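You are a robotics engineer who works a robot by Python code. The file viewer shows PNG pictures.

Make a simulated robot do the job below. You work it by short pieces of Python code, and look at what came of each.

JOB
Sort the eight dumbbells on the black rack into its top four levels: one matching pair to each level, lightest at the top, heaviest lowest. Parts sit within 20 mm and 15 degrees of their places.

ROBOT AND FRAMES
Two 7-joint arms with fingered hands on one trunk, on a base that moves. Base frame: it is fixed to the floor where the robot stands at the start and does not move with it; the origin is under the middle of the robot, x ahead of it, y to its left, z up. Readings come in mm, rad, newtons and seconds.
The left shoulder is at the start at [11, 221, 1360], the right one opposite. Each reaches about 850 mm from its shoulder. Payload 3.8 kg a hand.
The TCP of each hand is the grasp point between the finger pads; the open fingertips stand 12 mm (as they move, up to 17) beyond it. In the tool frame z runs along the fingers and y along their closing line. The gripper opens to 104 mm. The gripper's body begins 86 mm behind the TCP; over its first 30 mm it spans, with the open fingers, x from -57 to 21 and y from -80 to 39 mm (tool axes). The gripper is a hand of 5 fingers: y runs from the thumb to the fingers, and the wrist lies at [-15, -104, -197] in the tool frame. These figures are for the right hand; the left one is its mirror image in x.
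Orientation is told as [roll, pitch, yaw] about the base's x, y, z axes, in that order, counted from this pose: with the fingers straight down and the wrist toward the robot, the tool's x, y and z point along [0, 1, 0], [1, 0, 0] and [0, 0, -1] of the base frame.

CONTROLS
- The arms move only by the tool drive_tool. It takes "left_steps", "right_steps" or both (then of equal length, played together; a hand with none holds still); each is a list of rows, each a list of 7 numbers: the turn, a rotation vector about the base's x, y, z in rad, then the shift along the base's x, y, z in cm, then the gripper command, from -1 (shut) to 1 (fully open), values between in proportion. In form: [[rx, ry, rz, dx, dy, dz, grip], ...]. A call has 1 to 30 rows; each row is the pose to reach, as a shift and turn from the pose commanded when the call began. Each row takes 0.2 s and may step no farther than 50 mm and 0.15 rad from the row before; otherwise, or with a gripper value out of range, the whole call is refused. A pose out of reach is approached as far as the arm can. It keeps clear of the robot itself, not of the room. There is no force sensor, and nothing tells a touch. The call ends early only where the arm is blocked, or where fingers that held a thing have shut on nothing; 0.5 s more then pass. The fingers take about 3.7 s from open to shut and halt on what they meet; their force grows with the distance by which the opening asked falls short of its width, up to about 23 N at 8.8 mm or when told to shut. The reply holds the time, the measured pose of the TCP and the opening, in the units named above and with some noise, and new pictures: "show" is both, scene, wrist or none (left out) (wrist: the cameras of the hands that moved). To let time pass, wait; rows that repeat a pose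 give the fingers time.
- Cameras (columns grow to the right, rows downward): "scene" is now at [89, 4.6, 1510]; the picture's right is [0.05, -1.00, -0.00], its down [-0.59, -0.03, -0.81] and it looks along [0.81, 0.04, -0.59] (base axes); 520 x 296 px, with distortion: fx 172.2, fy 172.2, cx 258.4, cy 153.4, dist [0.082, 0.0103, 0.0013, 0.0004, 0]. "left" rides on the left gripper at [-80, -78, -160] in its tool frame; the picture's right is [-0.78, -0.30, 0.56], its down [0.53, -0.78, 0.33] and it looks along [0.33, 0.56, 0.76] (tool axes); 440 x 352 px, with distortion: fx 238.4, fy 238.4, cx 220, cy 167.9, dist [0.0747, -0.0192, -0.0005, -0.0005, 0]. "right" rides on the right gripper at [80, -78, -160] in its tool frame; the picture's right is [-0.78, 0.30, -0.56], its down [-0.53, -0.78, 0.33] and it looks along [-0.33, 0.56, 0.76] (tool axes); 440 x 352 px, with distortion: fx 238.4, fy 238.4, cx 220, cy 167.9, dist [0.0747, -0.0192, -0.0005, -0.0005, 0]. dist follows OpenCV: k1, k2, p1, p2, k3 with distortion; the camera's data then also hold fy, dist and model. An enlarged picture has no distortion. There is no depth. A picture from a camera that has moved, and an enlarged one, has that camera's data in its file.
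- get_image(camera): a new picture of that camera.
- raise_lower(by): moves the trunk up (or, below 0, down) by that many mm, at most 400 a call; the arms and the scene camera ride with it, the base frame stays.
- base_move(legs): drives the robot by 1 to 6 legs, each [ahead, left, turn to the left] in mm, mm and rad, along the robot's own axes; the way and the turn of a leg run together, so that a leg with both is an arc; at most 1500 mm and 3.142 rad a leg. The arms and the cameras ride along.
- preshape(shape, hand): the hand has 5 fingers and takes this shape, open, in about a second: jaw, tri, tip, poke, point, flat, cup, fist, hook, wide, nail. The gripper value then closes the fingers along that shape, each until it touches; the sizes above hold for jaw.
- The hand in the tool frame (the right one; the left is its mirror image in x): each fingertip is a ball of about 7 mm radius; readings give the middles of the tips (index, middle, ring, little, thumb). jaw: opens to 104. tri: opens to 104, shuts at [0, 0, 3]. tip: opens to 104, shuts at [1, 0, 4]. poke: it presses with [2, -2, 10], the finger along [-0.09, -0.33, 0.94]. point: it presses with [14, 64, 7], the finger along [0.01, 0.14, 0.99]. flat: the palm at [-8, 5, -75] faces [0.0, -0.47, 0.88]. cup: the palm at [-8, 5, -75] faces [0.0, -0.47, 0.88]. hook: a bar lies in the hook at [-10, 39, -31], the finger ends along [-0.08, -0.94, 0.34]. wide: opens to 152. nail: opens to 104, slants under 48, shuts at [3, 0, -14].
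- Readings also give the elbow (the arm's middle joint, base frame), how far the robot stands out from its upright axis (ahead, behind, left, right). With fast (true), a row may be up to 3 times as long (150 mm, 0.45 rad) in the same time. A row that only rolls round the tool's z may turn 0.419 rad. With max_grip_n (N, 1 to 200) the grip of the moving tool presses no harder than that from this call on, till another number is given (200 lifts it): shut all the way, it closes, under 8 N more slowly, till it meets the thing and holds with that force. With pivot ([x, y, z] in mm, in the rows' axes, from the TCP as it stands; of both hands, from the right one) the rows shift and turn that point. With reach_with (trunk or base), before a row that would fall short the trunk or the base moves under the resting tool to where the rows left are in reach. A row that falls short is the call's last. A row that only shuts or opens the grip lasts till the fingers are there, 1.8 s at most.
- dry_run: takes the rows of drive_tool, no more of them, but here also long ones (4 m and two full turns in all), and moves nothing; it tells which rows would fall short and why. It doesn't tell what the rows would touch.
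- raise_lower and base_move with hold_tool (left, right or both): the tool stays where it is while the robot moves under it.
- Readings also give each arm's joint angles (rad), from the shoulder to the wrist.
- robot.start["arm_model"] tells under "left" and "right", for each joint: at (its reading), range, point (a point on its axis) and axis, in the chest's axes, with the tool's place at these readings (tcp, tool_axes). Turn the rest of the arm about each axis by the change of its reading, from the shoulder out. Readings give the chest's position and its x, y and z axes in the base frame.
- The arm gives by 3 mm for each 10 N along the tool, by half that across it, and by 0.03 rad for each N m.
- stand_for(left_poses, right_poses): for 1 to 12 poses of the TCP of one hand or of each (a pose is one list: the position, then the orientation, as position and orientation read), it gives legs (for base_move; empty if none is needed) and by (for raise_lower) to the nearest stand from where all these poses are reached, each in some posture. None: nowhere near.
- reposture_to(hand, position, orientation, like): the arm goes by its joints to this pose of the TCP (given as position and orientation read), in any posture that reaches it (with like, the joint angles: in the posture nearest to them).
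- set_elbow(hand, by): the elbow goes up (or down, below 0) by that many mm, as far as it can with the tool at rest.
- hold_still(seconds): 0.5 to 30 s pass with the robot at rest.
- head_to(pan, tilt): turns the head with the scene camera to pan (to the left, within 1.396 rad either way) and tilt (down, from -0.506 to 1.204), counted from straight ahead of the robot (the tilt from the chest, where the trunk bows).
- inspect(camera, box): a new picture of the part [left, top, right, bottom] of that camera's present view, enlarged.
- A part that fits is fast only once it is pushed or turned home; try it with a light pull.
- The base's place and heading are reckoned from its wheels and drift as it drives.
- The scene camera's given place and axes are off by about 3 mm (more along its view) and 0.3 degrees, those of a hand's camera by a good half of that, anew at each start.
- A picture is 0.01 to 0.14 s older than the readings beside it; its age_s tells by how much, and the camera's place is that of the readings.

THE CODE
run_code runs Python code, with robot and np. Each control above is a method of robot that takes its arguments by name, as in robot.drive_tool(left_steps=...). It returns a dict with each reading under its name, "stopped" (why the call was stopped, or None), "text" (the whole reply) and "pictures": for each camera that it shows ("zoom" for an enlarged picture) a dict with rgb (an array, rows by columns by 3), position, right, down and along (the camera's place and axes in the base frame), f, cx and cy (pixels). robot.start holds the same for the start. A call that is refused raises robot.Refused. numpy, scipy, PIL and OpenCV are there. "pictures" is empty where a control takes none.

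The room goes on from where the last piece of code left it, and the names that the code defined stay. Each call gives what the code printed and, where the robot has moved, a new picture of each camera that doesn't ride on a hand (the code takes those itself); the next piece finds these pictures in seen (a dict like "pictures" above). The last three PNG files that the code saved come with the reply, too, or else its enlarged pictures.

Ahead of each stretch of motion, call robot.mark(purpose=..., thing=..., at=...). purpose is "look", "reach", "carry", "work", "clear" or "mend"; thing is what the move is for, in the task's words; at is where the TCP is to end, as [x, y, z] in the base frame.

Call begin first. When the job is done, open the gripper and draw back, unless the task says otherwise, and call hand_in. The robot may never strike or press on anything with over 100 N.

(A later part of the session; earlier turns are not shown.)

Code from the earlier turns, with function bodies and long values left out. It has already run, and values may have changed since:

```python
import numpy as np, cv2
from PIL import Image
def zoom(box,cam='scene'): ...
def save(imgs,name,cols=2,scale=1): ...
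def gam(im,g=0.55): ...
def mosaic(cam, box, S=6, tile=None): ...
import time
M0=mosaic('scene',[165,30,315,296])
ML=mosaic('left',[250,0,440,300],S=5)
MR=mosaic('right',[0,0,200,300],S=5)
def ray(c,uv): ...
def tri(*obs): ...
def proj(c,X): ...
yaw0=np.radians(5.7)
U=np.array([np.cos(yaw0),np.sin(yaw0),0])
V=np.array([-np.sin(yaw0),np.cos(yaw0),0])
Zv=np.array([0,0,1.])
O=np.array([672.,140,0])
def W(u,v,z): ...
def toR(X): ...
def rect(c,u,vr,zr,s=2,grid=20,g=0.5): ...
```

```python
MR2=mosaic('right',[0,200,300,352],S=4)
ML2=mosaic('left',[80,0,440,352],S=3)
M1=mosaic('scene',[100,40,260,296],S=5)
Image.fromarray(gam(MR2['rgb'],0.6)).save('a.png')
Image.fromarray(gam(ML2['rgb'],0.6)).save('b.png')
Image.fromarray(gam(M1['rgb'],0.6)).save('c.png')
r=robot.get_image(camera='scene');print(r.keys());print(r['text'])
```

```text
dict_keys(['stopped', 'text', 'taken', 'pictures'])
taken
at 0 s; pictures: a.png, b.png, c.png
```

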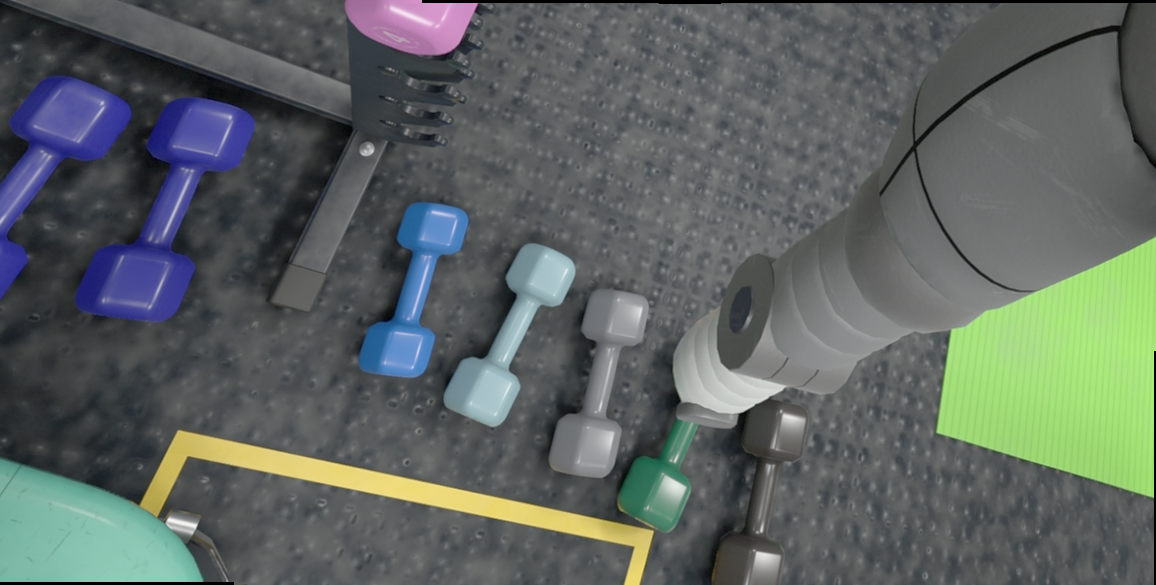

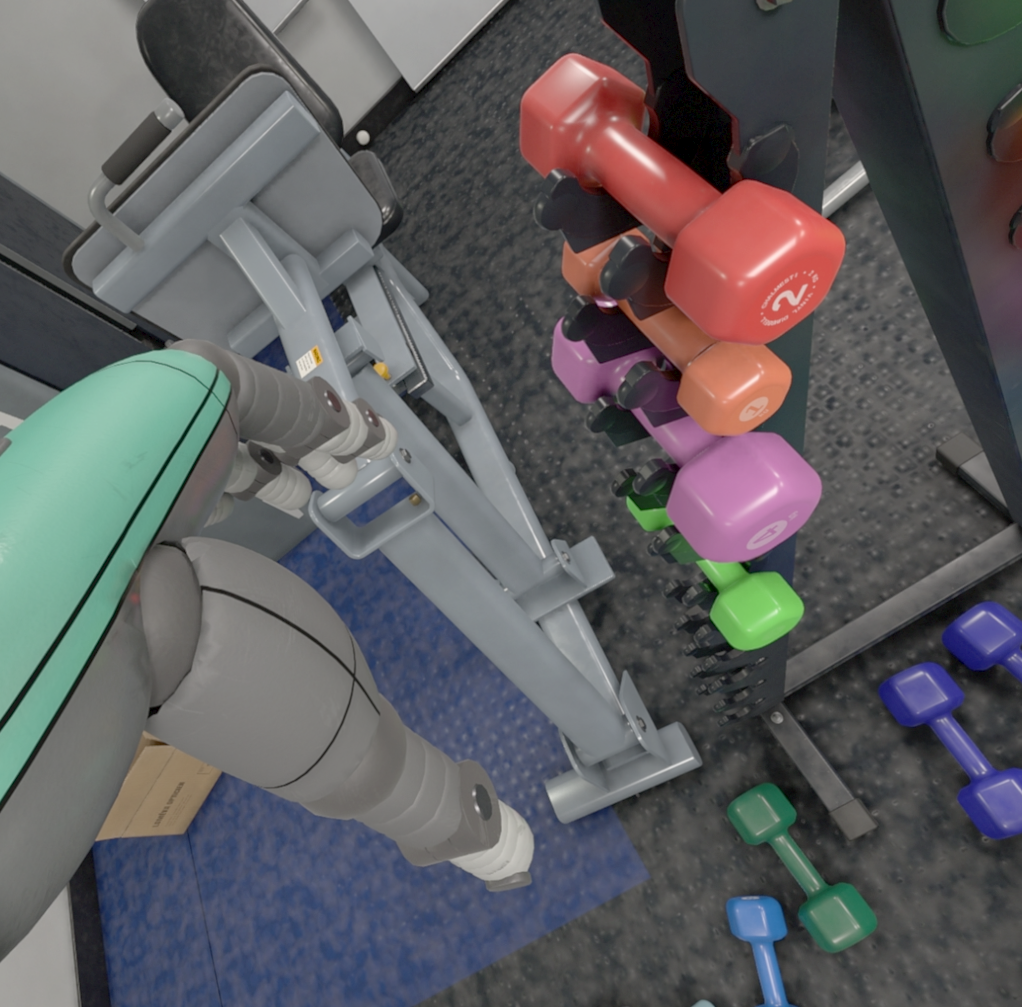

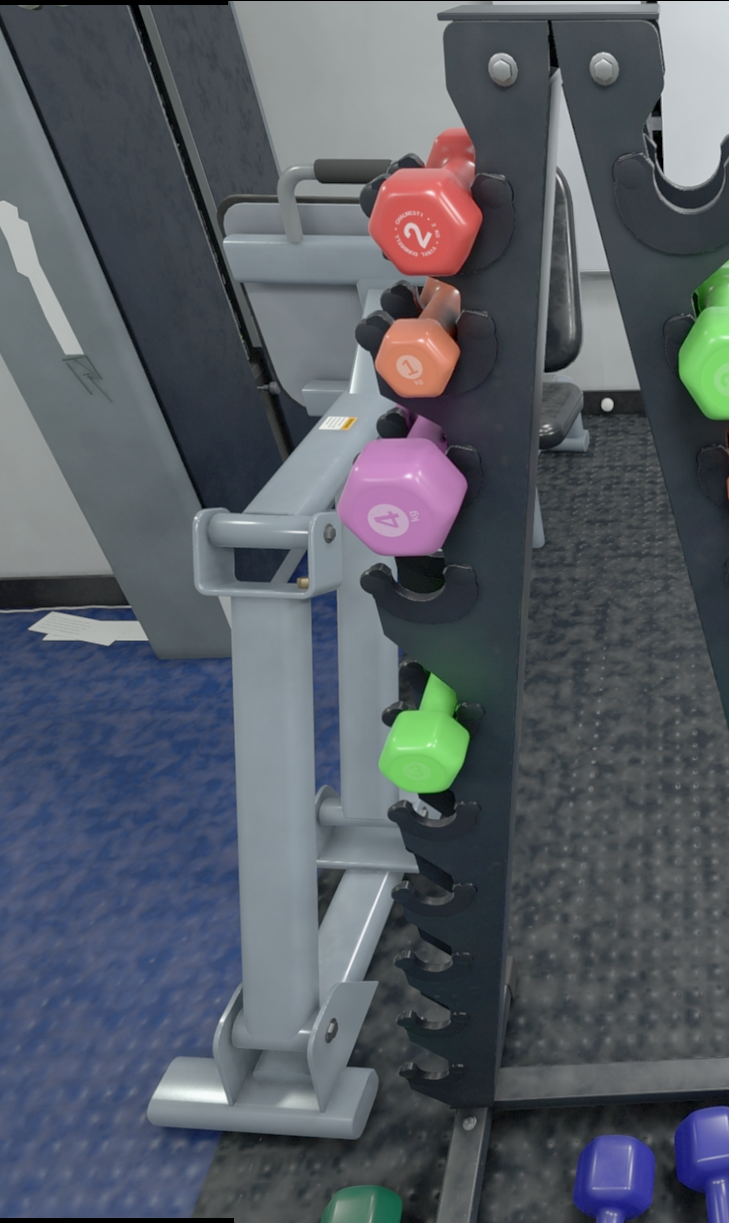

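```python
def onz(c,uv,z):
    o,d=ray(c,uv); return o+d*(z-o[2])/d[2]
for n,a,b in [('top bolt',(329,533),(405,457)),('low bolt',(331,1028),(641,724)),('sticker',(338,423),(310,361)),('brass',(302,583),(414,498)),('handle',(316,170),(113,177))]:
    print(n,*tri((M1,a),(ML2,b)))
for n,uv,z in [('blue end',(125,320),20),('blue end 2',(0,300),20),('foot',(290,308),0),('lblue',(392,376),20),('cyan',(470,420),20),('grey',(582,475),20),('green',(645,525),20),('tape',(178,431),0),('tape2',(654,531),0),('base',(0,458),300),('base',(140,503),300),('base',(205,580),300),('base',(0,458),150),('base',(140,503),150),('base',(205,580),150)]:
    print(n,onz(MR2,uv,z))
for n,uv,z in [('foot',(862,832),0),('green end',(855,942),20),('blue top',(757,897),40),('blue',(780,1005),40),('dk blue',(1010,835),20)]:
    print(n,onz(ML2,uv,z))
from scipy.spatial.transform import Rotation as Rot
R0=np.array([[0,1,0],[1,0,0],[0,0,-1.]]).T
def rpy2R(o): return Rot.from_euler('xyz',o).as_matrix()@R0
def R2rpy(Rm): return Rot.from_matrix(Rm@R0.T).as_euler('xyz')
def Rzy(z,y):
    z=np.array(z,float);z/=np.linalg.norm(z);y=np.array(y,float);y-=z*(y@z);y/=np.linalg.norm(y)
    return np.stack([np.cross(y,z),y,z],1)
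for z,v in [(1362,78),(1270,100),(1165,125),(1055,150),(895,175)]:
  for a in (0,30,50):
    Rm=Rzy(-V*np.cos(np.radians(a))+U*np.sin(np.radians(a)),Zv+0.1*V)
    r=robot.stand_for(left_poses=[list(W(105,v,z))+list(R2rpy(Rm))])
    print(z,a,r['text'])
```

```text
top bolt [1083.8  630.2  795. ] [3.6 3.6]
low bolt [697.2 640.1 136.8] [2.3 2.3]
sticker [1363.9  723.9  825.7] [1.4 1.4]
brass [1052.5  672.5  727.3] [0.4 0.4]
handle [1656.1  793.9 1164.9] [0.2 0.2]
blue end [374.5  -4.4  20. ]
blue end 2 [349.7 127.6  20. ]
foot [ 453.3 -175.6    0. ]
lblue [ 421.9 -344.    20. ]
cyan [ 406.1 -476.3   20. ]
grey [ 391.5 -673.9   20. ]
green [ 359.9 -803.4   20. ]
tape [ 283.1 -134.4    0. ]
tape2 [ 356.  -831.7    0. ]
base [241.7  18.6 300. ]
base [ 240.6 -116.   300. ]
base [ 197.5 -211.4  300. ]
base [223.3  21.  150. ]
base [ 222.  -128.7  150. ]
base [ 174.1 -234.6  150. ]
foot [399.9 400.9   0. ]
green end [257.7 505.5  20. ]
blue top [364.  615.7  40. ]
blue [209.6 667.1  40. ]
dk blue [326.9 204.5  20. ]
solution.py:74: UserWarning: Gimbal lock detected. Setting third angle to zero since it is not possible to uniquely determine all angles.
1362 0 legs: [[1050.0, 75.0, 0.0]]
by: 0.0
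1362 30 legs: [[0.0, 150.0, 0.0], [0.0, 0.0, -1.047]]
by: 0.0
1362 50 legs: [[75.0, -75.0, 0.0], [0.0, 0.0, -0.262]]
by: -100.0
1270 0 legs: [[1050.0, 75.0, 0.0]]
by: 0.0
1270 30 legs: [[0.0, 150.0, 0.0], [0.0, 0.0, -0.524]]
by: -300.0
1270 50 legs: [[75.0, 0.0, 0.0]]
by: -300.0
1165 0 legs: [[1050.0, 75.0, 0.0]]
by: 0.0
1165 30 legs: [[75.0, 0.0, 0.0]]
by: -400.0
1165 50 legs: [[75.0, 0.0, 0.0]]
by: -300.0
1055 0 legs: [[0.0, 300.0, 0.0], [0.0, 0.0, -0.524]]
by: -400.0
1055 30 legs: [[75.0, 0.0, 0.0]]
by: -400.0
1055 50 legs: [[75.0, 0.0, 0.0]]
by: -300.0
895 0 legs: [[0.0, 300.0, 0.0], [0.0, 0.0, -0.524]]
by: -400.0
895 30 legs: [[0.0, 150.0, 0.0], [0.0, 0.0, -0.262]]
by: -400.0
895 50 legs: [[75.0, 0.0, 0.0]]
by: -400.0
at 0 s; pictures: scene
```

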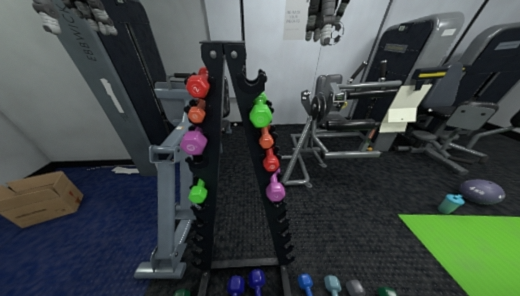

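```python
import warnings; warnings.filterwarnings('ignore')
Rm=Rzy([0.8,0,-0.6],[0.6,0,0.8])
wl=np.array([15,-104,-197.])
am=robot.start['arm_model']
for h in ('left','right'):
    m=am[h];P=np.array(m['point']);T=np.array(m['tool_axes'])
    print(h,np.linalg.norm(P[3]-P[1]),np.linalg.norm(P[5]-P[3]),T@(P[5]-m['tcp']),T@(P[6]-m['tcp']),np.round(T@np.array(m['axis'][6]),3).tolist())
t=time.time()
for zw in (1400,1300,1200,1100,1000,900,800):
    lo,hi=500,1000;by=None
    for i in range(6):
        x=(lo+hi)/2
        p=np.array([x,221,zw])-Rm@wl
        r=robot.stand_for(left_poses=[list(p)+list(R2rpy(Rm))])
        if r.get('legs')==[]: lo=x;by=r['by']
        else: hi=x
    print(zw,lo,by,time.time()-t)
```

```text
left 293.5365224294926 329.3255683969892 [  14.9 -104.4 -197.2] [  15.   -71.3 -153.3] [-0.0, -0.602, -0.799]
right 293.54606112158956 329.27898505674483 [ -15.  -104.4 -197.2] [ -15.   -71.4 -153.3] [0.0, 0.602, 0.799]
1400 515.625 0.0 3.9311652183532715
1300 515.625 -100.0 7.6440229415893555
1200 515.625 -100.0 10.738554000854492
1100 546.875 -200.0 15.196388244628906
1000 625.0 -400.0 21.159444332122803
900 632.8125 -400.0 25.691413640975952
800 625.0 -400.0 29.75293731689453
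at 0 s; pictures: scene
```

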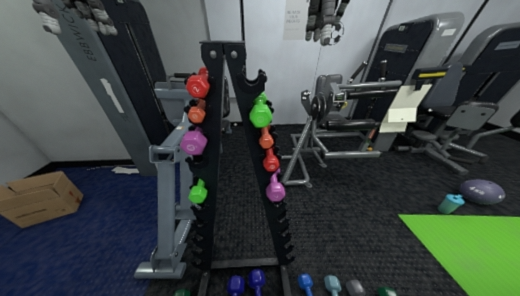

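```python
p0=np.array(robot.start['left_position']);Rc=rpy2R(robot.start['left_orientation'])
def dry(p,Rm):
    rv=Rot.from_matrix(Rm@Rc.T).as_rotvec()
    return robot.dry_run(left_steps=[list(rv)+list((p-p0)/10)+[1]])
for zw in (1350,1200,1000):
  for x in (560,600,640,680,720,760):
    r=dry(np.array([x,221,zw])-Rm@wl,Rm); print(zw,x,r['text'])
print(r.keys())
```

```text
1350 560 every row is in reach
left fingertips at the last pose, as now bent (base frame): [[816.0, 200.0, 1361.0], [818.0, 217.0, 1362.0], [815.0, 234.0, 1365.0], [798.0, 249.0, 1374.0], [745.0, 206.0, 1268.0]]
1350 600 every row is in reach
left fingertips at the last pose, as now bent (base frame): [[856.0, 200.0, 1361.0], [858.0, 217.0, 1362.0], [855.0, 234.0, 1365.0], [838.0, 249.0, 1374.0], [785.0, 206.0, 1268.0]]
1350 640 left hand would fall short: row 1 (row 1: the arm is stretched; short by 6.0 mm and 0.017 rad; the last pose is in reach with the trunk moved by -100.0 mm; with reach_with the robot looks for a place from which the rows are in reach)
left fingertips at the last pose, as now bent (base frame): [[896.0, 200.0, 1361.0], [898.0, 217.0, 1362.0], [895.0, 234.0, 1365.0], [878.0, 249.0, 1374.0], [825.0, 206.0, 1268.0]]
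1350 680 left hand would fall short: row 1 (row 1: the arm is stretched; short by 61.0 mm and 0.122 rad; no clear posture reaches the last pose from here; it does with the base 100.0 mm ahead and 0.0 to the left; with reach_with the robot looks for a place from which the rows are in reach)
left fingertips at the last pose, as now bent (base frame): [[936.0, 200.0, 1361.0], [938.0, 217.0, 1362.0], [935.0, 234.0, 1365.0], [918.0, 249.0, 1374.0], [865.0, 206.0, 1268.0]]
1350 720 left hand would fall short: row 1 (row 1: the arm is stretched; short by 118.0 mm and 0.227 rad; no clear posture reaches the last pose from here; it does with the base 200.0 mm ahead and 0.0 to the left; with reach_with the robot looks for a place from which the rows are in reach)
left fingertips at the last pose, as now bent (base frame): [[976.0, 200.0, 1361.0], [978.0, 217.0, 1362.0], [975.0, 234.0, 1365.0], [958.0, 249.0, 1374.0], [905.0, 206.0, 1268.0]]
1350 760 left hand would fall short: row 1 (row 1: the arm is stretched; short by 175.0 mm and 0.314 rad; no clear posture reaches the last pose from here; it does with the base 200.0 mm ahead and 0.0 to the left; with reach_with the robot looks for a place from which the rows are in reach)
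left fingertips at the last pose, as now bent (base frame): [[1016.0, 200.0, 1361.0], [1018.0, 217.0, 1362.0], [1015.0, 234.0, 1365.0], [998.0, 249.0, 1374.0], [945.0, 206.0, 1268.0]]
1200 560 every row is in reach
left fingertips at the last pose, as now bent (base frame): [[816.0, 200.0, 1211.0], [818.0, 217.0, 1212.0], [815.0, 234.0, 1215.0], [798.0, 249.0, 1224.0], [745.0, 206.0, 1118.0]]
1200 600 every row is in reach
left fingertips at the last pose, as now bent (base frame): [[856.0, 200.0, 1211.0], [858.0, 217.0, 1212.0], [855.0, 234.0, 1215.0], [838.0, 249.0, 1224.0], [785.0, 206.0, 1118.0]]
1200 640 left hand would fall short: row 1 (row 1: the arm is stretched; short by 32.0 mm and 0.052 rad; the last pose is in reach with the trunk moved by -100.0 mm; with reach_with the robot looks for a place from which the rows are in reach)
left fingertips at the last pose, as now bent (base frame): [[896.0, 200.0, 1211.0], [898.0, 217.0, 1212.0], [895.0, 234.0, 1215.0], [878.0, 249.0, 1224.0], [825.0, 206.0, 1118.0]]
1200 680 left hand would fall short: row 1 (row 1: the arm is stretched; short by 78.0 mm and 0.14 rad; the last pose is in reach with the trunk moved by -250.0 mm; with reach_with the robot looks for a place from which the rows are in reach)
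left fingertips at the last pose, as now bent (base frame): [[936.0, 200.0, 1211.0], [938.0, 217.0, 1212.0], [935.0, 234.0, 1215.0], [918.0, 249.0, 1224.0], [865.0, 206.0, 1118.0]]
1200 720 left hand would fall short: row 1 (row 1: the arm is stretched; short by 127.0 mm and 0.209 rad; no clear posture reaches the last pose from here; it does with the base 100.0 mm ahead and 0.0 to the left and the trunk moved by -300.0; with reach_with the robot looks for a place from which the rows are in reach)
left fingertips at the last pose, as now bent (base frame): [[976.0, 200.0, 1211.0], [978.0, 217.0, 1212.0], [975.0, 234.0, 1215.0], [958.0, 249.0, 1224.0], [905.0, 206.0, 1118.0]]
1200 760 left hand would fall short: row 1 (row 1: the arm is stretched; short by 181.0 mm and 0.279 rad; no clear posture reaches the last pose from here; it does with the base 200.0 mm ahead and 0.0 to the left; with reach_with the robot looks for a place from which the rows are in reach)
left fingertips at the last pose, as now bent (base frame): [[1016.0, 200.0, 1211.0], [1018.0, 217.0, 1212.0], [1015.0, 234.0, 1215.0], [998.0, 249.0, 1224.0], [945.0, 206.0, 1118.0]]
1000 560 left hand would fall short: row 1 (row 1: joint 7 at its end (1 is at the shoulder); short by 33.0 mm and 0.052 rad; the last pose is in reach with the trunk moved by -150.0 mm; with reach_with the robot looks for a place from which the rows are in reach)
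left fingertips at the last pose, as now bent (base frame): [[816.0, 200.0, 1011.0], [818.0, 217.0, 1012.0], [815.0, 234.0, 1015.0], [798.0, 249.0, 1024.0], [745.0, 206.0, 918.0]]
1000 600 left hand would fall short: row 1 (row 1: the arm is stretched; short by 70.0 mm and 0.105 rad; the last pose is in reach with the trunk moved by -200.0 mm; with reach_with the robot looks for a place from which the rows are in reach)
left fingertips at the last pose, as now bent (base frame): [[856.0, 200.0, 1011.0], [858.0, 217.0, 1012.0], [855.0, 234.0, 1015.0], [838.0, 249.0, 1024.0], [785.0, 206.0, 918.0]]
1000 640 left hand would fall short: row 1 (row 1: the arm is stretched; short by 114.0 mm and 0.175 rad; the last pose is in reach with the trunk moved by -300.0 mm; with reach_with the robot looks for a place from which the rows are in reach)
left fingertips at the last pose, as now bent (base frame): [[896.0, 200.0, 1011.0], [898.0, 217.0, 1012.0], [895.0, 234.0, 1015.0], [878.0, 249.0, 1024.0], [825.0, 206.0, 918.0]]
1000 680 left hand would fall short: row 1 (row 1: the arm is stretched; short by 153.0 mm and 0.209 rad; the last pose is in reach with the trunk moved by -350.0 mm; with reach_with the robot looks for a place from which the rows are in reach)
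left fingertips at the last pose, as now bent (base frame): [[936.0, 200.0, 1011.0], [938.0, 217.0, 1012.0], [935.0, 234.0, 1015.0], [918.0, 249.0, 1024.0], [865.0, 206.0, 918.0]]
1000 720 left hand would fall short: row 1 (row 1: the arm is stretched; short by 195.0 mm and 0.262 rad; the last pose is in reach with the trunk moved by -350.0 mm; with reach_with the robot looks for a place from which the rows are in reach)
left fingertips at the last pose, as now bent (base frame): [[976.0, 200.0, 1011.0], [978.0, 217.0, 1012.0], [975.0, 234.0, 1015.0], [958.0, 249.0, 1024.0], [905.0, 206.0, 918.0]]
1000 760 left hand would fall short: row 1 (row 1: the arm is stretched; short by 241.0 mm and 0.297 rad; no clear posture reaches the last pose from here; it does with the base 100.0 mm ahead and 0.0 to the left and the trunk moved by -300.0; with reach_with the robot looks for a place from which the rows are in reach)
left fingertips at the last pose, as now bent (base frame): [[1016.0, 200.0, 1011.0], [1018.0, 217.0, 1012.0], [1015.0, 234.0, 1015.0], [998.0, 249.0, 1024.0], [945.0, 206.0, 918.0]]
dict_keys(['stopped', 'text', 'left hand would fall short', 'left fingertips at the last pose, as now bent (base frame)', 'pictures'])
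at 0 s; pictures: scene
```

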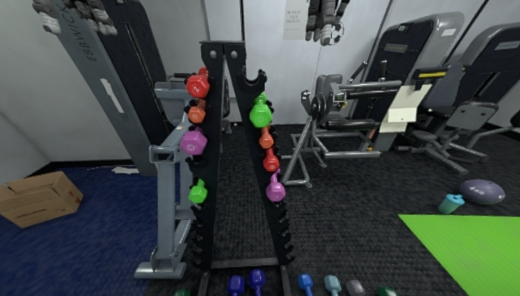

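```python
HL=mosaic('left',[0,100,290,352],S=4)
Image.fromarray(gam(HL['rgb'],0.7)).save('a.png')
a=zoom([285,0,372,49]);b=zoom([25,0,125,56])
save([gam(a['rgb']),gam(b['rgb'])],'b.png',scale=1.6)
```

```text
at 0 s; pictures: a.png, b.png
```

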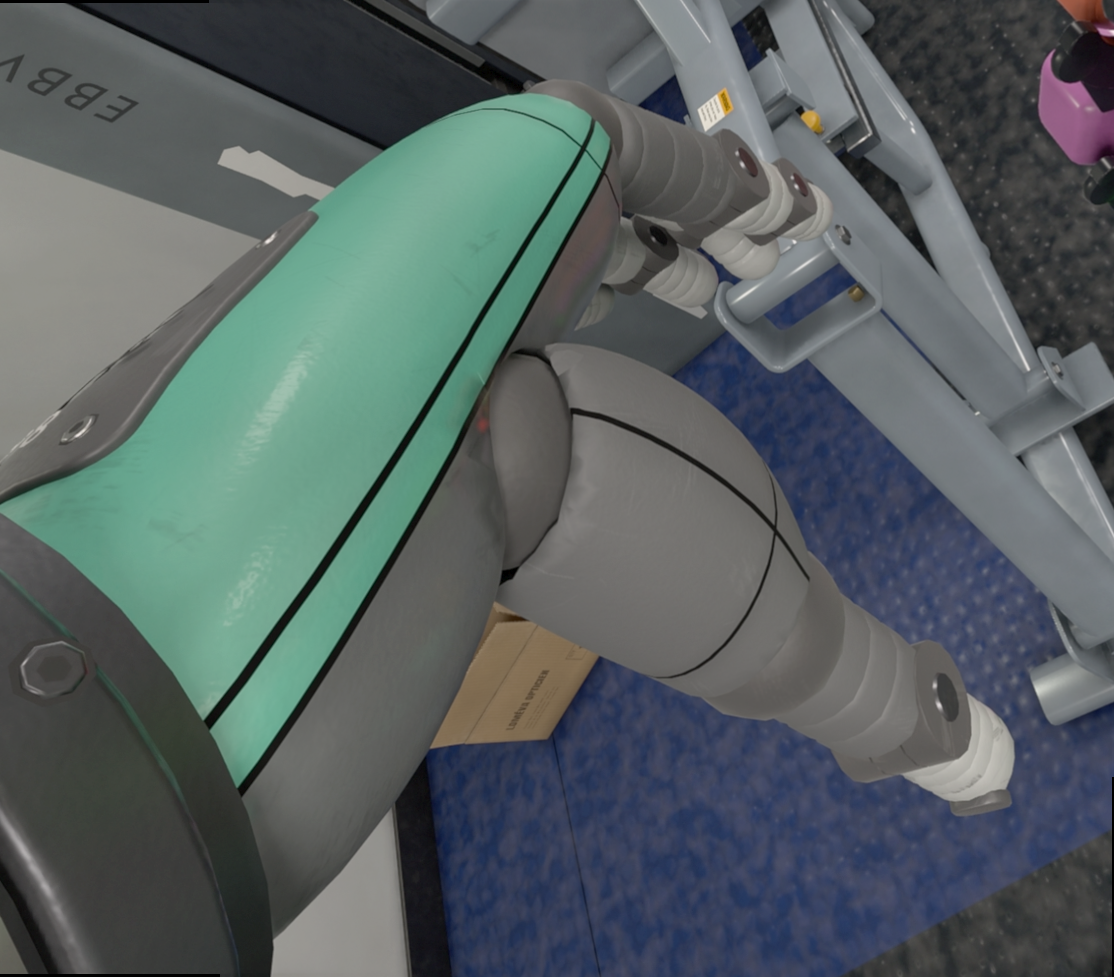

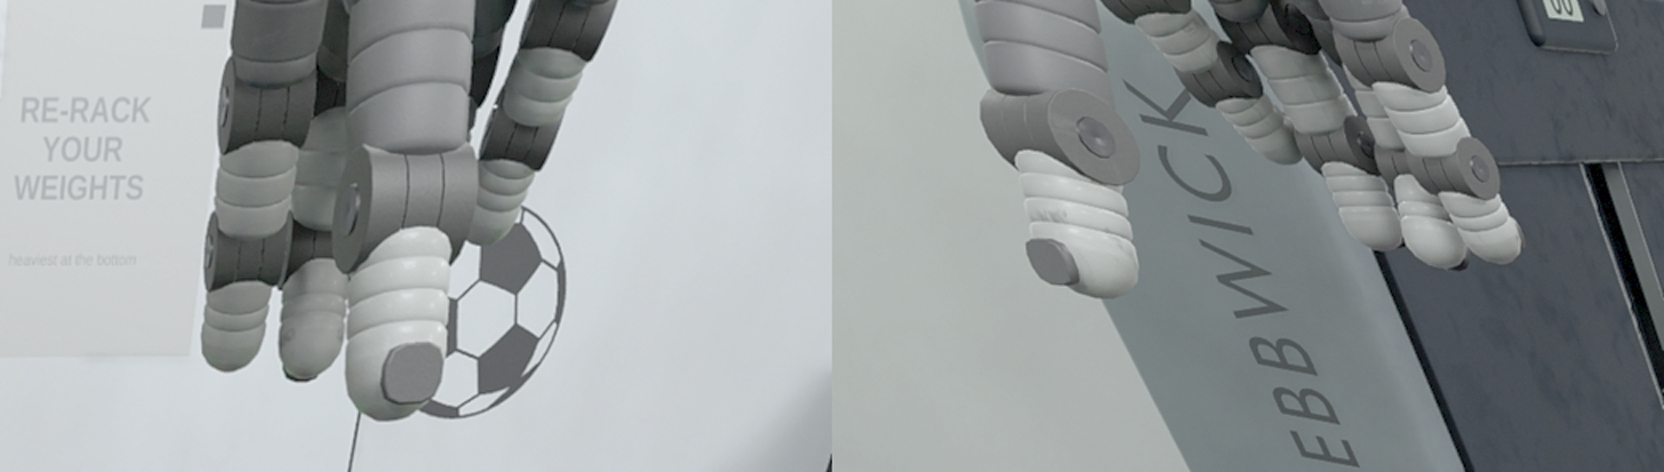

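```python
for n,ua,ub in [('thumb IP',(947,697),(1096,135)),('idx PIP',(746,162),(1420,53)),('idx DIP',(798,184),(1480,168)),('ring DIP',(658,237),(1362,135))]:
    X,e=tri((HL,ua),(b,((ub[0]-832)/1.6,ub[1]/1.6)))
    print(n,Rc.T@(X-p0),e)
# thumb outline on plane x=0 in tool frame
def ontool(c,uv,x,Rm=Rc,p=p0):
    o,d=ray(c,uv);o=Rm.T@(o-p);d=Rm.T@d
    return o+d*(x-o[0])/d[0]
for n,uv,x in [('tip',(965,760),0),('IP',(890,715),0),('MCP',(770,640),0),('MCP in',(820,580),0),('MCP out',(715,705),0),('meta',(640,510),0),('meta in',(730,400),0),('meta out',(560,625),0),('cmc',(520,450),0),('idx mcp',(560,140),-12),('back',(250,260),0)]:
    print(n,ontool(HL,uv,x))
def colmask(c,col):
    hsv=cv2.cvtColor(cv2.GaussianBlur(c['rgb'],(0,0),0.8),cv2.COLOR_RGB2HSV).astype(int)
    h,s,v=hsv[...,0],hsv[...,1],hsv[...,2]
    m={'r':((h<4)|(h>172))&(s>90)&(v>45),'o':(h>=4)&(h<18)&(s>90)&(v>45),'g':(h>45)&(h<70)&(s>90)&(v>55),'p':(h>138)&(h<165)&(s>50)&(v>55)}[col]
    return m
ims=[]
for c in (M0,ML,MR):
    im=np.zeros_like(c['rgb'])
    for col,rgb in zip('rogp',[(255,0,0),(255,160,0),(0,255,0),(255,0,255)]): im[colmask(c,col)]=rgb
    ims.append(im[:1150])
save(ims,'a.png',cols=3,scale=0.6)
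```

```text
thumb IP [-11.5 -52.2 -18.1] [3.7 3.7]
idx PIP [-15.2  50.1 -33.5] [2.5 2.5]
idx DIP [-13.3  58.9  -9.2] [2.5 2.5]
ring DIP [ 21.5  65.2 -16.8] [3. 3.]
tip [ -0.  -61.6  -2.6]
IP [  0.  -54.  -21.8]
MCP [  0.  -43.2 -47.6]
MCP in [  0.  -32.9 -30.2]
MCP out [  0.  -51.8 -62.4]
meta [  0.  -26.5 -68.9]
meta in [  0.   -2.  -41.4]
meta out [  0.  -42.9 -85.4]
cmc [  0.  -21.5 -88. ]
idx mcp [-12.   24.3 -84.3]
back [   0.    -5.9 -120.5]
at 0 s; pictures: a.png
```

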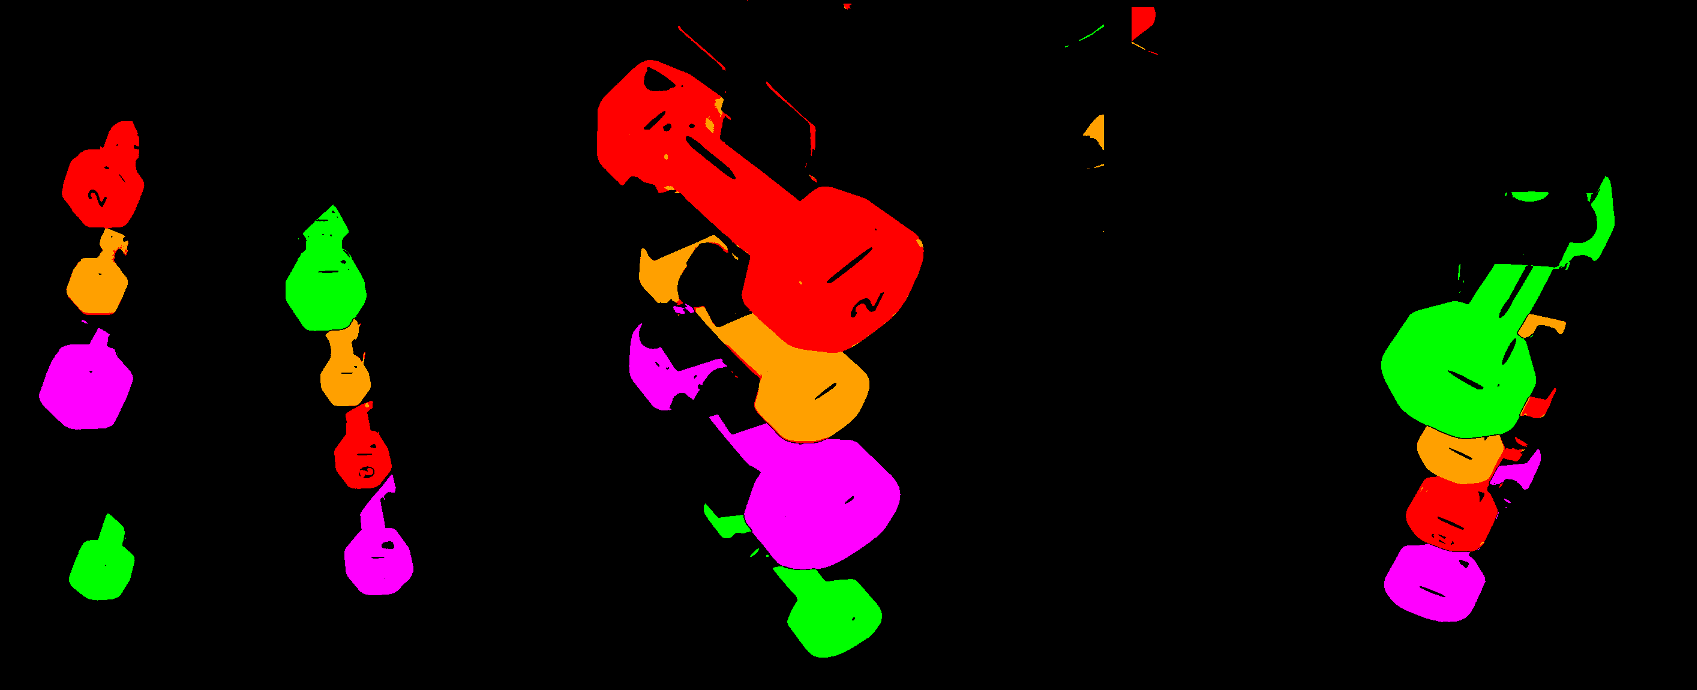

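```python
from scipy.optimize import least_squares
from scipy.spatial import ConvexHull
def hexring(af,rc,roll=0,n=4):
    pts=[]
    Rr=(af/2-rc)/np.cos(np.pi/6)
    for k in range(6):
        a=k*np.pi/3+roll
        for t in np.linspace(-np.pi/6,np.pi/6,n):
            pts.append((Rr*np.cos(a)+rc*np.cos(a+t),Rr*np.sin(a)+rc*np.sin(a+t)))
    return np.array(pts)
def db_parts(d,shape,roll=0):
    af,lh,L,rh=d; c,k,rc=shape
    H=hexring(af,rc*af,roll); ang=np.linspace(0,2*np.pi,24,endpoint=False); C=np.stack([np.cos(ang),np.sin(ang)],1)
    parts=[]
    for sg in (-1,1):
        P=[np.c_[np.full(len(r),sg*(L/2-s)),r] for s,r in ((0,H*k),(c*af,H),(lh-c*af,H),(lh,H*k))]
        parts.append(np.vstack(P))
    parts.append(np.vstack([np.c_[np.full(24,sg*(L/2-lh)),C*rh] for sg in (-1,1)]))
    return parts
def sd_union(c,parts,pts):
    out=[]
    for P in parts:
        eq=ConvexHull(proj(c,P)).equations
        out.append((pts@eq[:,:2].T+eq[:,2]).max(1))
    return np.min(out,0)
def contour(c,col,step=3):
    m=colmask(c,col).astype(np.uint8)
    m=cv2.morphologyEx(m,cv2.MORPH_OPEN,np.ones((5,5),np.uint8))
    cs,_=cv2.findContours(m,cv2.RETR_EXTERNAL,cv2.CHAIN_APPROX_NONE)
    cs=[x[::step,0] for x in cs if cv2.contourArea(x)>150]
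    return np.vstack(cs).astype(float) if cs else np.zeros((0,2))
def pert(c,x):
    A=np.stack([c['right'],c['down'],c['along']],1)
    B=A@Rot.from_rotvec(x[3:6]/1000).as_matrix()
    o=dict(c);o.update(position=c['position']+A@x[:3],right=B[:,0],down=B[:,1],along=B[:,2]);return o
names=['L1','L2','L3','L5','R2','R3','R4','R5'];cols=dict(zip(names,'ropggorp'))
labs={'L1':((163,329),(502,512)),'L2':((152,489),(442,694)),'L3':((127,673),(464,903)),'L5':((161,973),None),'R2':((540,503),(507,678)),'R3':((574,649),(526,778)),'R4':((611,787),(519,897)),'R5':((635,965),(484,1013))}
dims={'o':[50,42,175,13.5],'r':[62,52,200,15],'g':[72,60,215,16],'p':[80,66,230,17]}
lab0={'L1':[599.3,211.3,1362],'L2':[607.9,239,1273.5],'L3':[579.6,267,1169.5],'L5':[583.7,306.1,894.7],'R2':[609.1,25.5,1270.4],'R3':[630.9,4.6,1162.9],'R4':[622.8,-22.7,1058.7],'R5':[610.3,-47.9,894.6]}
x0=np.r_[np.zeros(18),5.7,0.1,0.8,0.08,np.concatenate([dims[k] for k in 'orgp']),np.concatenate([lab0[n] for n in names])]
def unpack(x):
    cams=[pert(c,x[6*i:6*i+6]) for i,c in enumerate((M0,ML,MR))]
    Rz=Rot.from_euler('z',np.radians(x[18])).as_matrix()
    D={k:x[22+4*i:26+4*i] for i,k in enumerate('orgp')}
    Ps={};Lb={}
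    for i,n in enumerate(names):
        d=D[cols[n]];Lb[n]=x[38+3*i:41+3*i]
        Ps[n]=[(P+[d[2]/2,0,0])@Rz.T+Lb[n] for P in db_parts(d,x[19:22])]
    return cams,D,Ps,Lb
CT={(i,col):contour(c,col) for i,c in enumerate((M0,ML,MR)) for col in 'orgp'}
x=x0.copy()
for thr,fs in ((14,3),(6,1.5),(3.5,1.0)):
    cams,D,Ps,Lb=unpack(x);sel={}
    for n in names:
        for i in (0,1 if n[0]=='L' else 2):
            p=CT[(i,cols[n])];s=sd_union(cams[i],Ps[n],p);sel[(n,i)]=p[np.abs(s)<thr]
    def res(x):
        cams,D,Ps,Lb=unpack(x);r=[]
        for (n,i),p in sel.items():
            s=sd_union(cams[i],Ps[n],p); r.append(0.5*np.sign(s)*fs*np.sqrt(np.log1p((s/fs)**2)))
            l=labs[n][min(i,1)]
            if l is not None: r.append((proj(cams[i],Lb[n])-l)*0.8)
        r.append(x[:18]/np.r_[2,2,4,4,4,4,1.2,1.2,2.5,2.5,2.5,2.5,1.2,1.2,2.5,2.5,2.5,2.5])
        return np.concatenate(r)
    sol=least_squares(res,x,x_scale=np.r_[np.ones(19),0.01,0.01,0.01,np.ones(40)],max_nfev=15);x=sol.x
    print(sol.cost)
xfit=x
cams,D,Ps,Lb=unpack(x)
print(x[:18],x[18],x[19:22].round(3).tolist());print(D)
for n in names: print(n,toR(Lb[n]),toR(Lb[n])[0]+D[cols[n]][2]/2)
def overlay(c,partsl,g=0.6,im=None,col=(0,255,255)):
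    im=gam(c['rgb'],g).copy() if im is None else im
    for P in partsl:
        q=proj(c,P);cv2.polylines(im,[(q[ConvexHull(q).vertices]*8).astype(np.int32)],True,col,1,cv2.LINE_AA,3)
    return im
save([overlay(cams[1],sum([Ps[n] for n in names[:4]],[]))[:1150,:700],overlay(cams[2],sum([Ps[n] for n in names[4:]],[]))[:1150,250:]],'a.png')
```

```text
1001.4104156447869
443.96390305411114
293.4975726326203
[-0.4  1.5 -4.3  8.1 -5.4  0.2  0.3 -1.1 -0.7 -1.5  1.5  2.2 -0.7 -0.3 -1.  -0.4 -0.3 -1.1] 5.633027938036203 [0.136, 0.784, -0.073]
{'o': array([ 42.4,  36.6, 163.5,  13. ]), 'r': array([ 51.8,  47.2, 185.6,  14.8]), 'g': array([ 62.1,  51.6, 205. ,  15.3]), 'p': array([ 70.6,  57. , 213. ,  16.6])}
L1 [ -70.1   80.3 1370. ] 22.655440871568274
L2 [ -59.3  105.3 1281. ] 22.48650545696153
L3 [ -83.9  133.6 1179.4] 22.55524409844304
L5 [-77.8 174.5 906.8] 24.751314791268
R2 [ -76.9 -107.8 1276.9] 25.650122481551264
R3 [ -58.7 -129.6 1169.9] 23.111540301362837
R4 [ -69.2 -151.8 1067. ] 23.55167285109519
R5 [ -83.8 -177.2  906.3] 22.654410875749207
at 0 s; pictures: a.png
```

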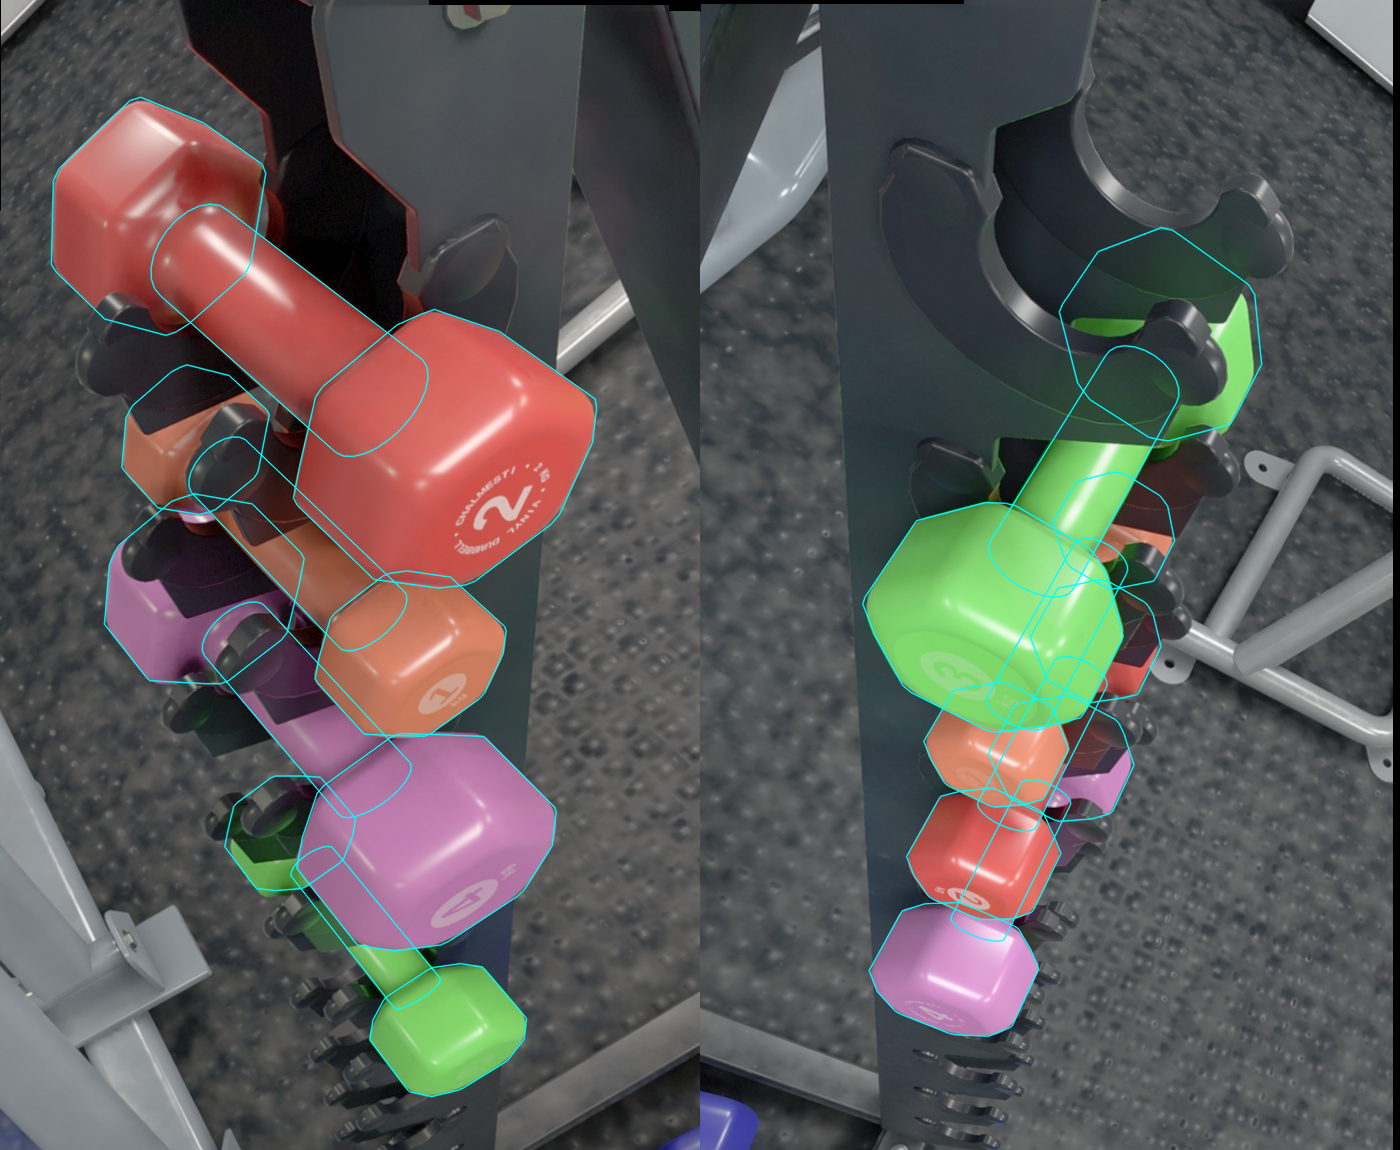

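```python
x=xfit.copy();x[21]=0.06
for i in range(4): x[22+4*i]*=1.03
lb=np.full(len(x),-np.inf);ub=-lb;lb[21]=0.05
for thr,fs in ((6,1.5),(3.5,1.0)):
    cams,D,Ps,Lb=unpack(x);sel={}
    for n in names:
        for i in (0,1 if n[0]=='L' else 2):
            p=CT[(i,cols[n])];s=sd_union(cams[i],Ps[n],p);sel[(n,i)]=p[np.abs(s)<thr]
    sol=least_squares(res,x,bounds=(lb,ub),x_scale=np.r_[np.ones(19),0.01,0.01,0.01,np.ones(40)],max_nfev=20);x=sol.x
    print(sol.cost)
xfit=x
cams,D,Ps,Lb=unpack(x)
print(x[:18],x[18],x[19:22].round(3).tolist());print(D)
for n in names: print(n,toR(Lb[n]),toR(Lb[n])[0]+D[cols[n]][2]/2)
for n,a_,i,b_ in [('R1 front lowcorner',(566,334),2,(711,446)),('R1 front knob',(560,265),2,(738,368)),('L2 front knob',(103,449),1,(243,662)),('L2 rear knob',(134,407),1,(150,552)),('boltL',(225,1395),1,(481,1208)),('boltR',(675,1372),2,(449,1152))]:
    X,e=tri((cams[0],a_),(cams[i],b_));print(n,toR(X),e)
save([rect(cams[0],-5,(-170,-20),(1240,1440),s=4,grid=10),rect(cams[2],-5,(-170,-20),(1240,1440),s=4,grid=10),rect(cams[2],53,(-170,-20),(1240,1440),s=4,grid=10)],'a.png',cols=3)
```

```text
484.9937739028024
297.5783947870151
[-0.5  1.6 -4.1  8.  -5.4  0.2  0.4 -1.  -0.5 -1.4  1.   2.3 -0.5 -0.4 -1.2 -0.1 -0.3 -0.8] 5.6310305726775525 [0.127, 0.784, 0.097]
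{'o': array([ 45.5,  36.7, 163.7,  13.3]), 'r': array([ 55.6,  47.1, 185.6,  14.8]), 'g': array([ 66.6,  51.8, 205.6,  15.3]), 'p': array([ 75.7,  57.3, 213.2,  16.7])}
L1 [ -70.    80.5 1369.7] 22.822684609046576
L2 [ -59.1  105.5 1280.8] 22.702902995522706
L3 [ -83.7  133.8 1179.1] 22.87499588132728
L5 [-77.4 174.9 906.1] 25.42664911281048
R2 [ -76.4 -107.8 1276.5] 26.409843438762763
R3 [ -58.2 -129.5 1169.4] 23.688216856133522
R4 [ -68.7 -151.8 1066.4] 24.143808560814264
R5 [ -83.3 -177.2  905.5] 23.263139850122613
R1 front lowcorner [  -6.7 -123.6 1345.7] [0.3 0.3]
R1 front knob [  -8.  -119.2 1382.4] [0.1 0.1]
L2 front knob [  -8.9  145.5 1285.6] [1. 1.]
L2 rear knob [  51.9  143.8 1288.7] [0.1 0.1]
boltL [-31.2 281.3  70.7] [1. 1.]
boltR [ -30.3 -282.3   69.7] [0.1 0.1]
at 0 s; pictures: a.png
```

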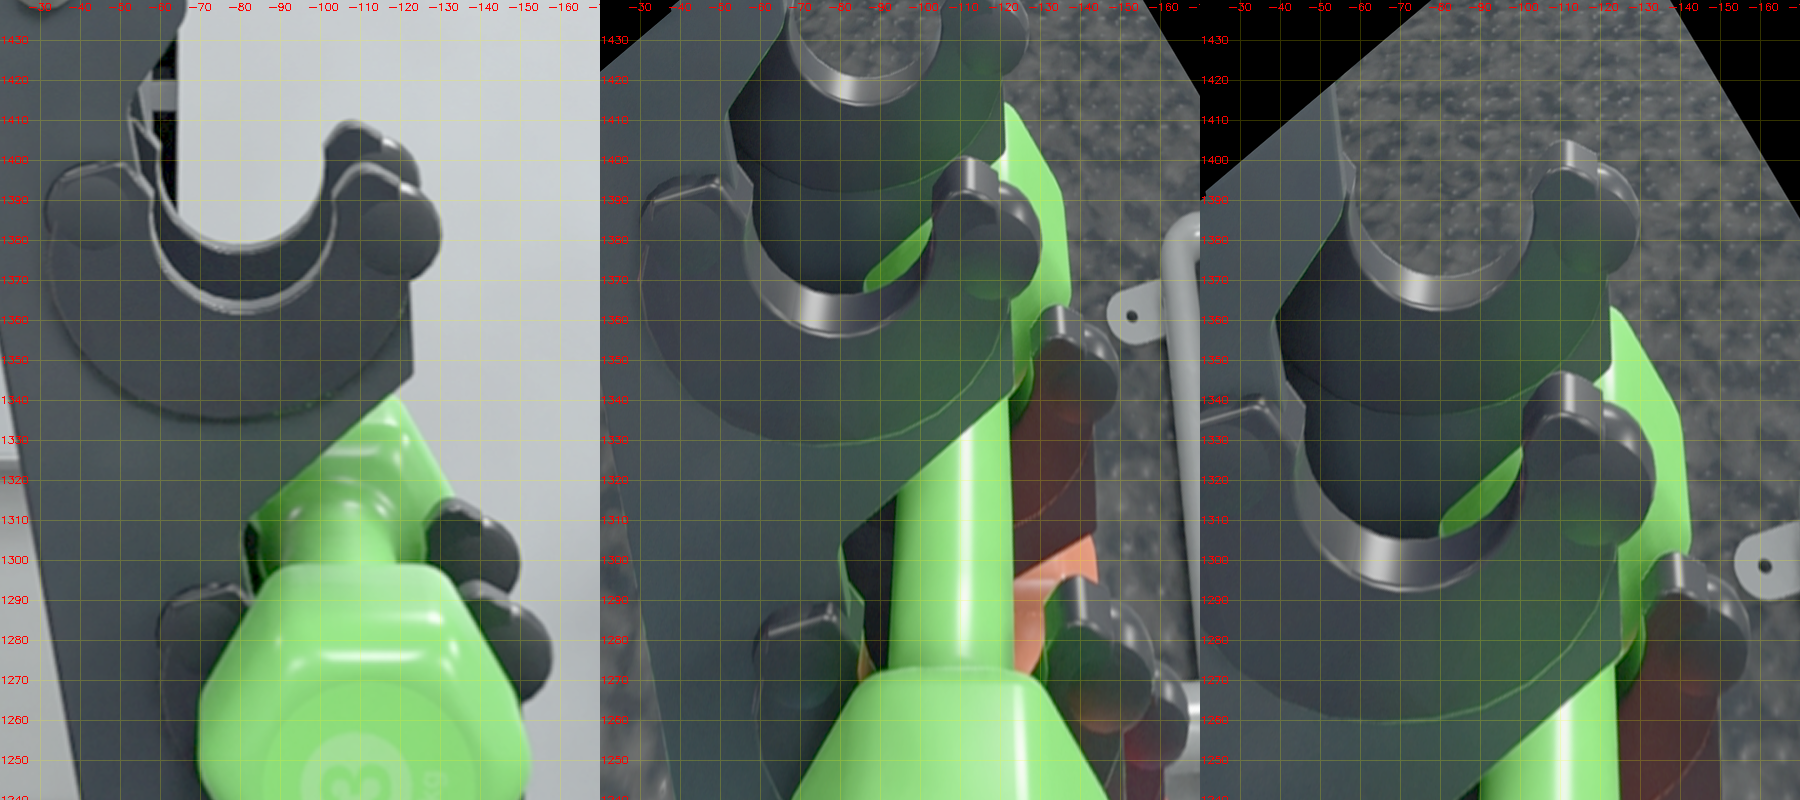

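```python
Image.fromarray(np.hstack([rect(cams[0],-9,(20,240),(1130,1480),s=3.5,grid=10,g=0.45),rect(cams[0],-9,(-240,-20),(1130,1480),s=3.5,grid=10,g=0.45)])).save('a.png')
Image.fromarray(np.hstack([rect(cams[0],-9,(60,280),(800,1150),s=3.5,grid=10,g=0.45),rect(cams[0],-9,(-280,-60),(800,1150),s=3.5,grid=10,g=0.45)])).save('b.png')
Image.fromarray(np.hstack([rect(cams[1],53,(20,240),(1000,1480),s=3,grid=10,g=0.4),rect(cams[2],53,(-240,-20),(1000,1480),s=3,grid=10,g=0.4)])).save('c.png')
```

```text
at 0 s; pictures: a.png, b.png, c.png
```

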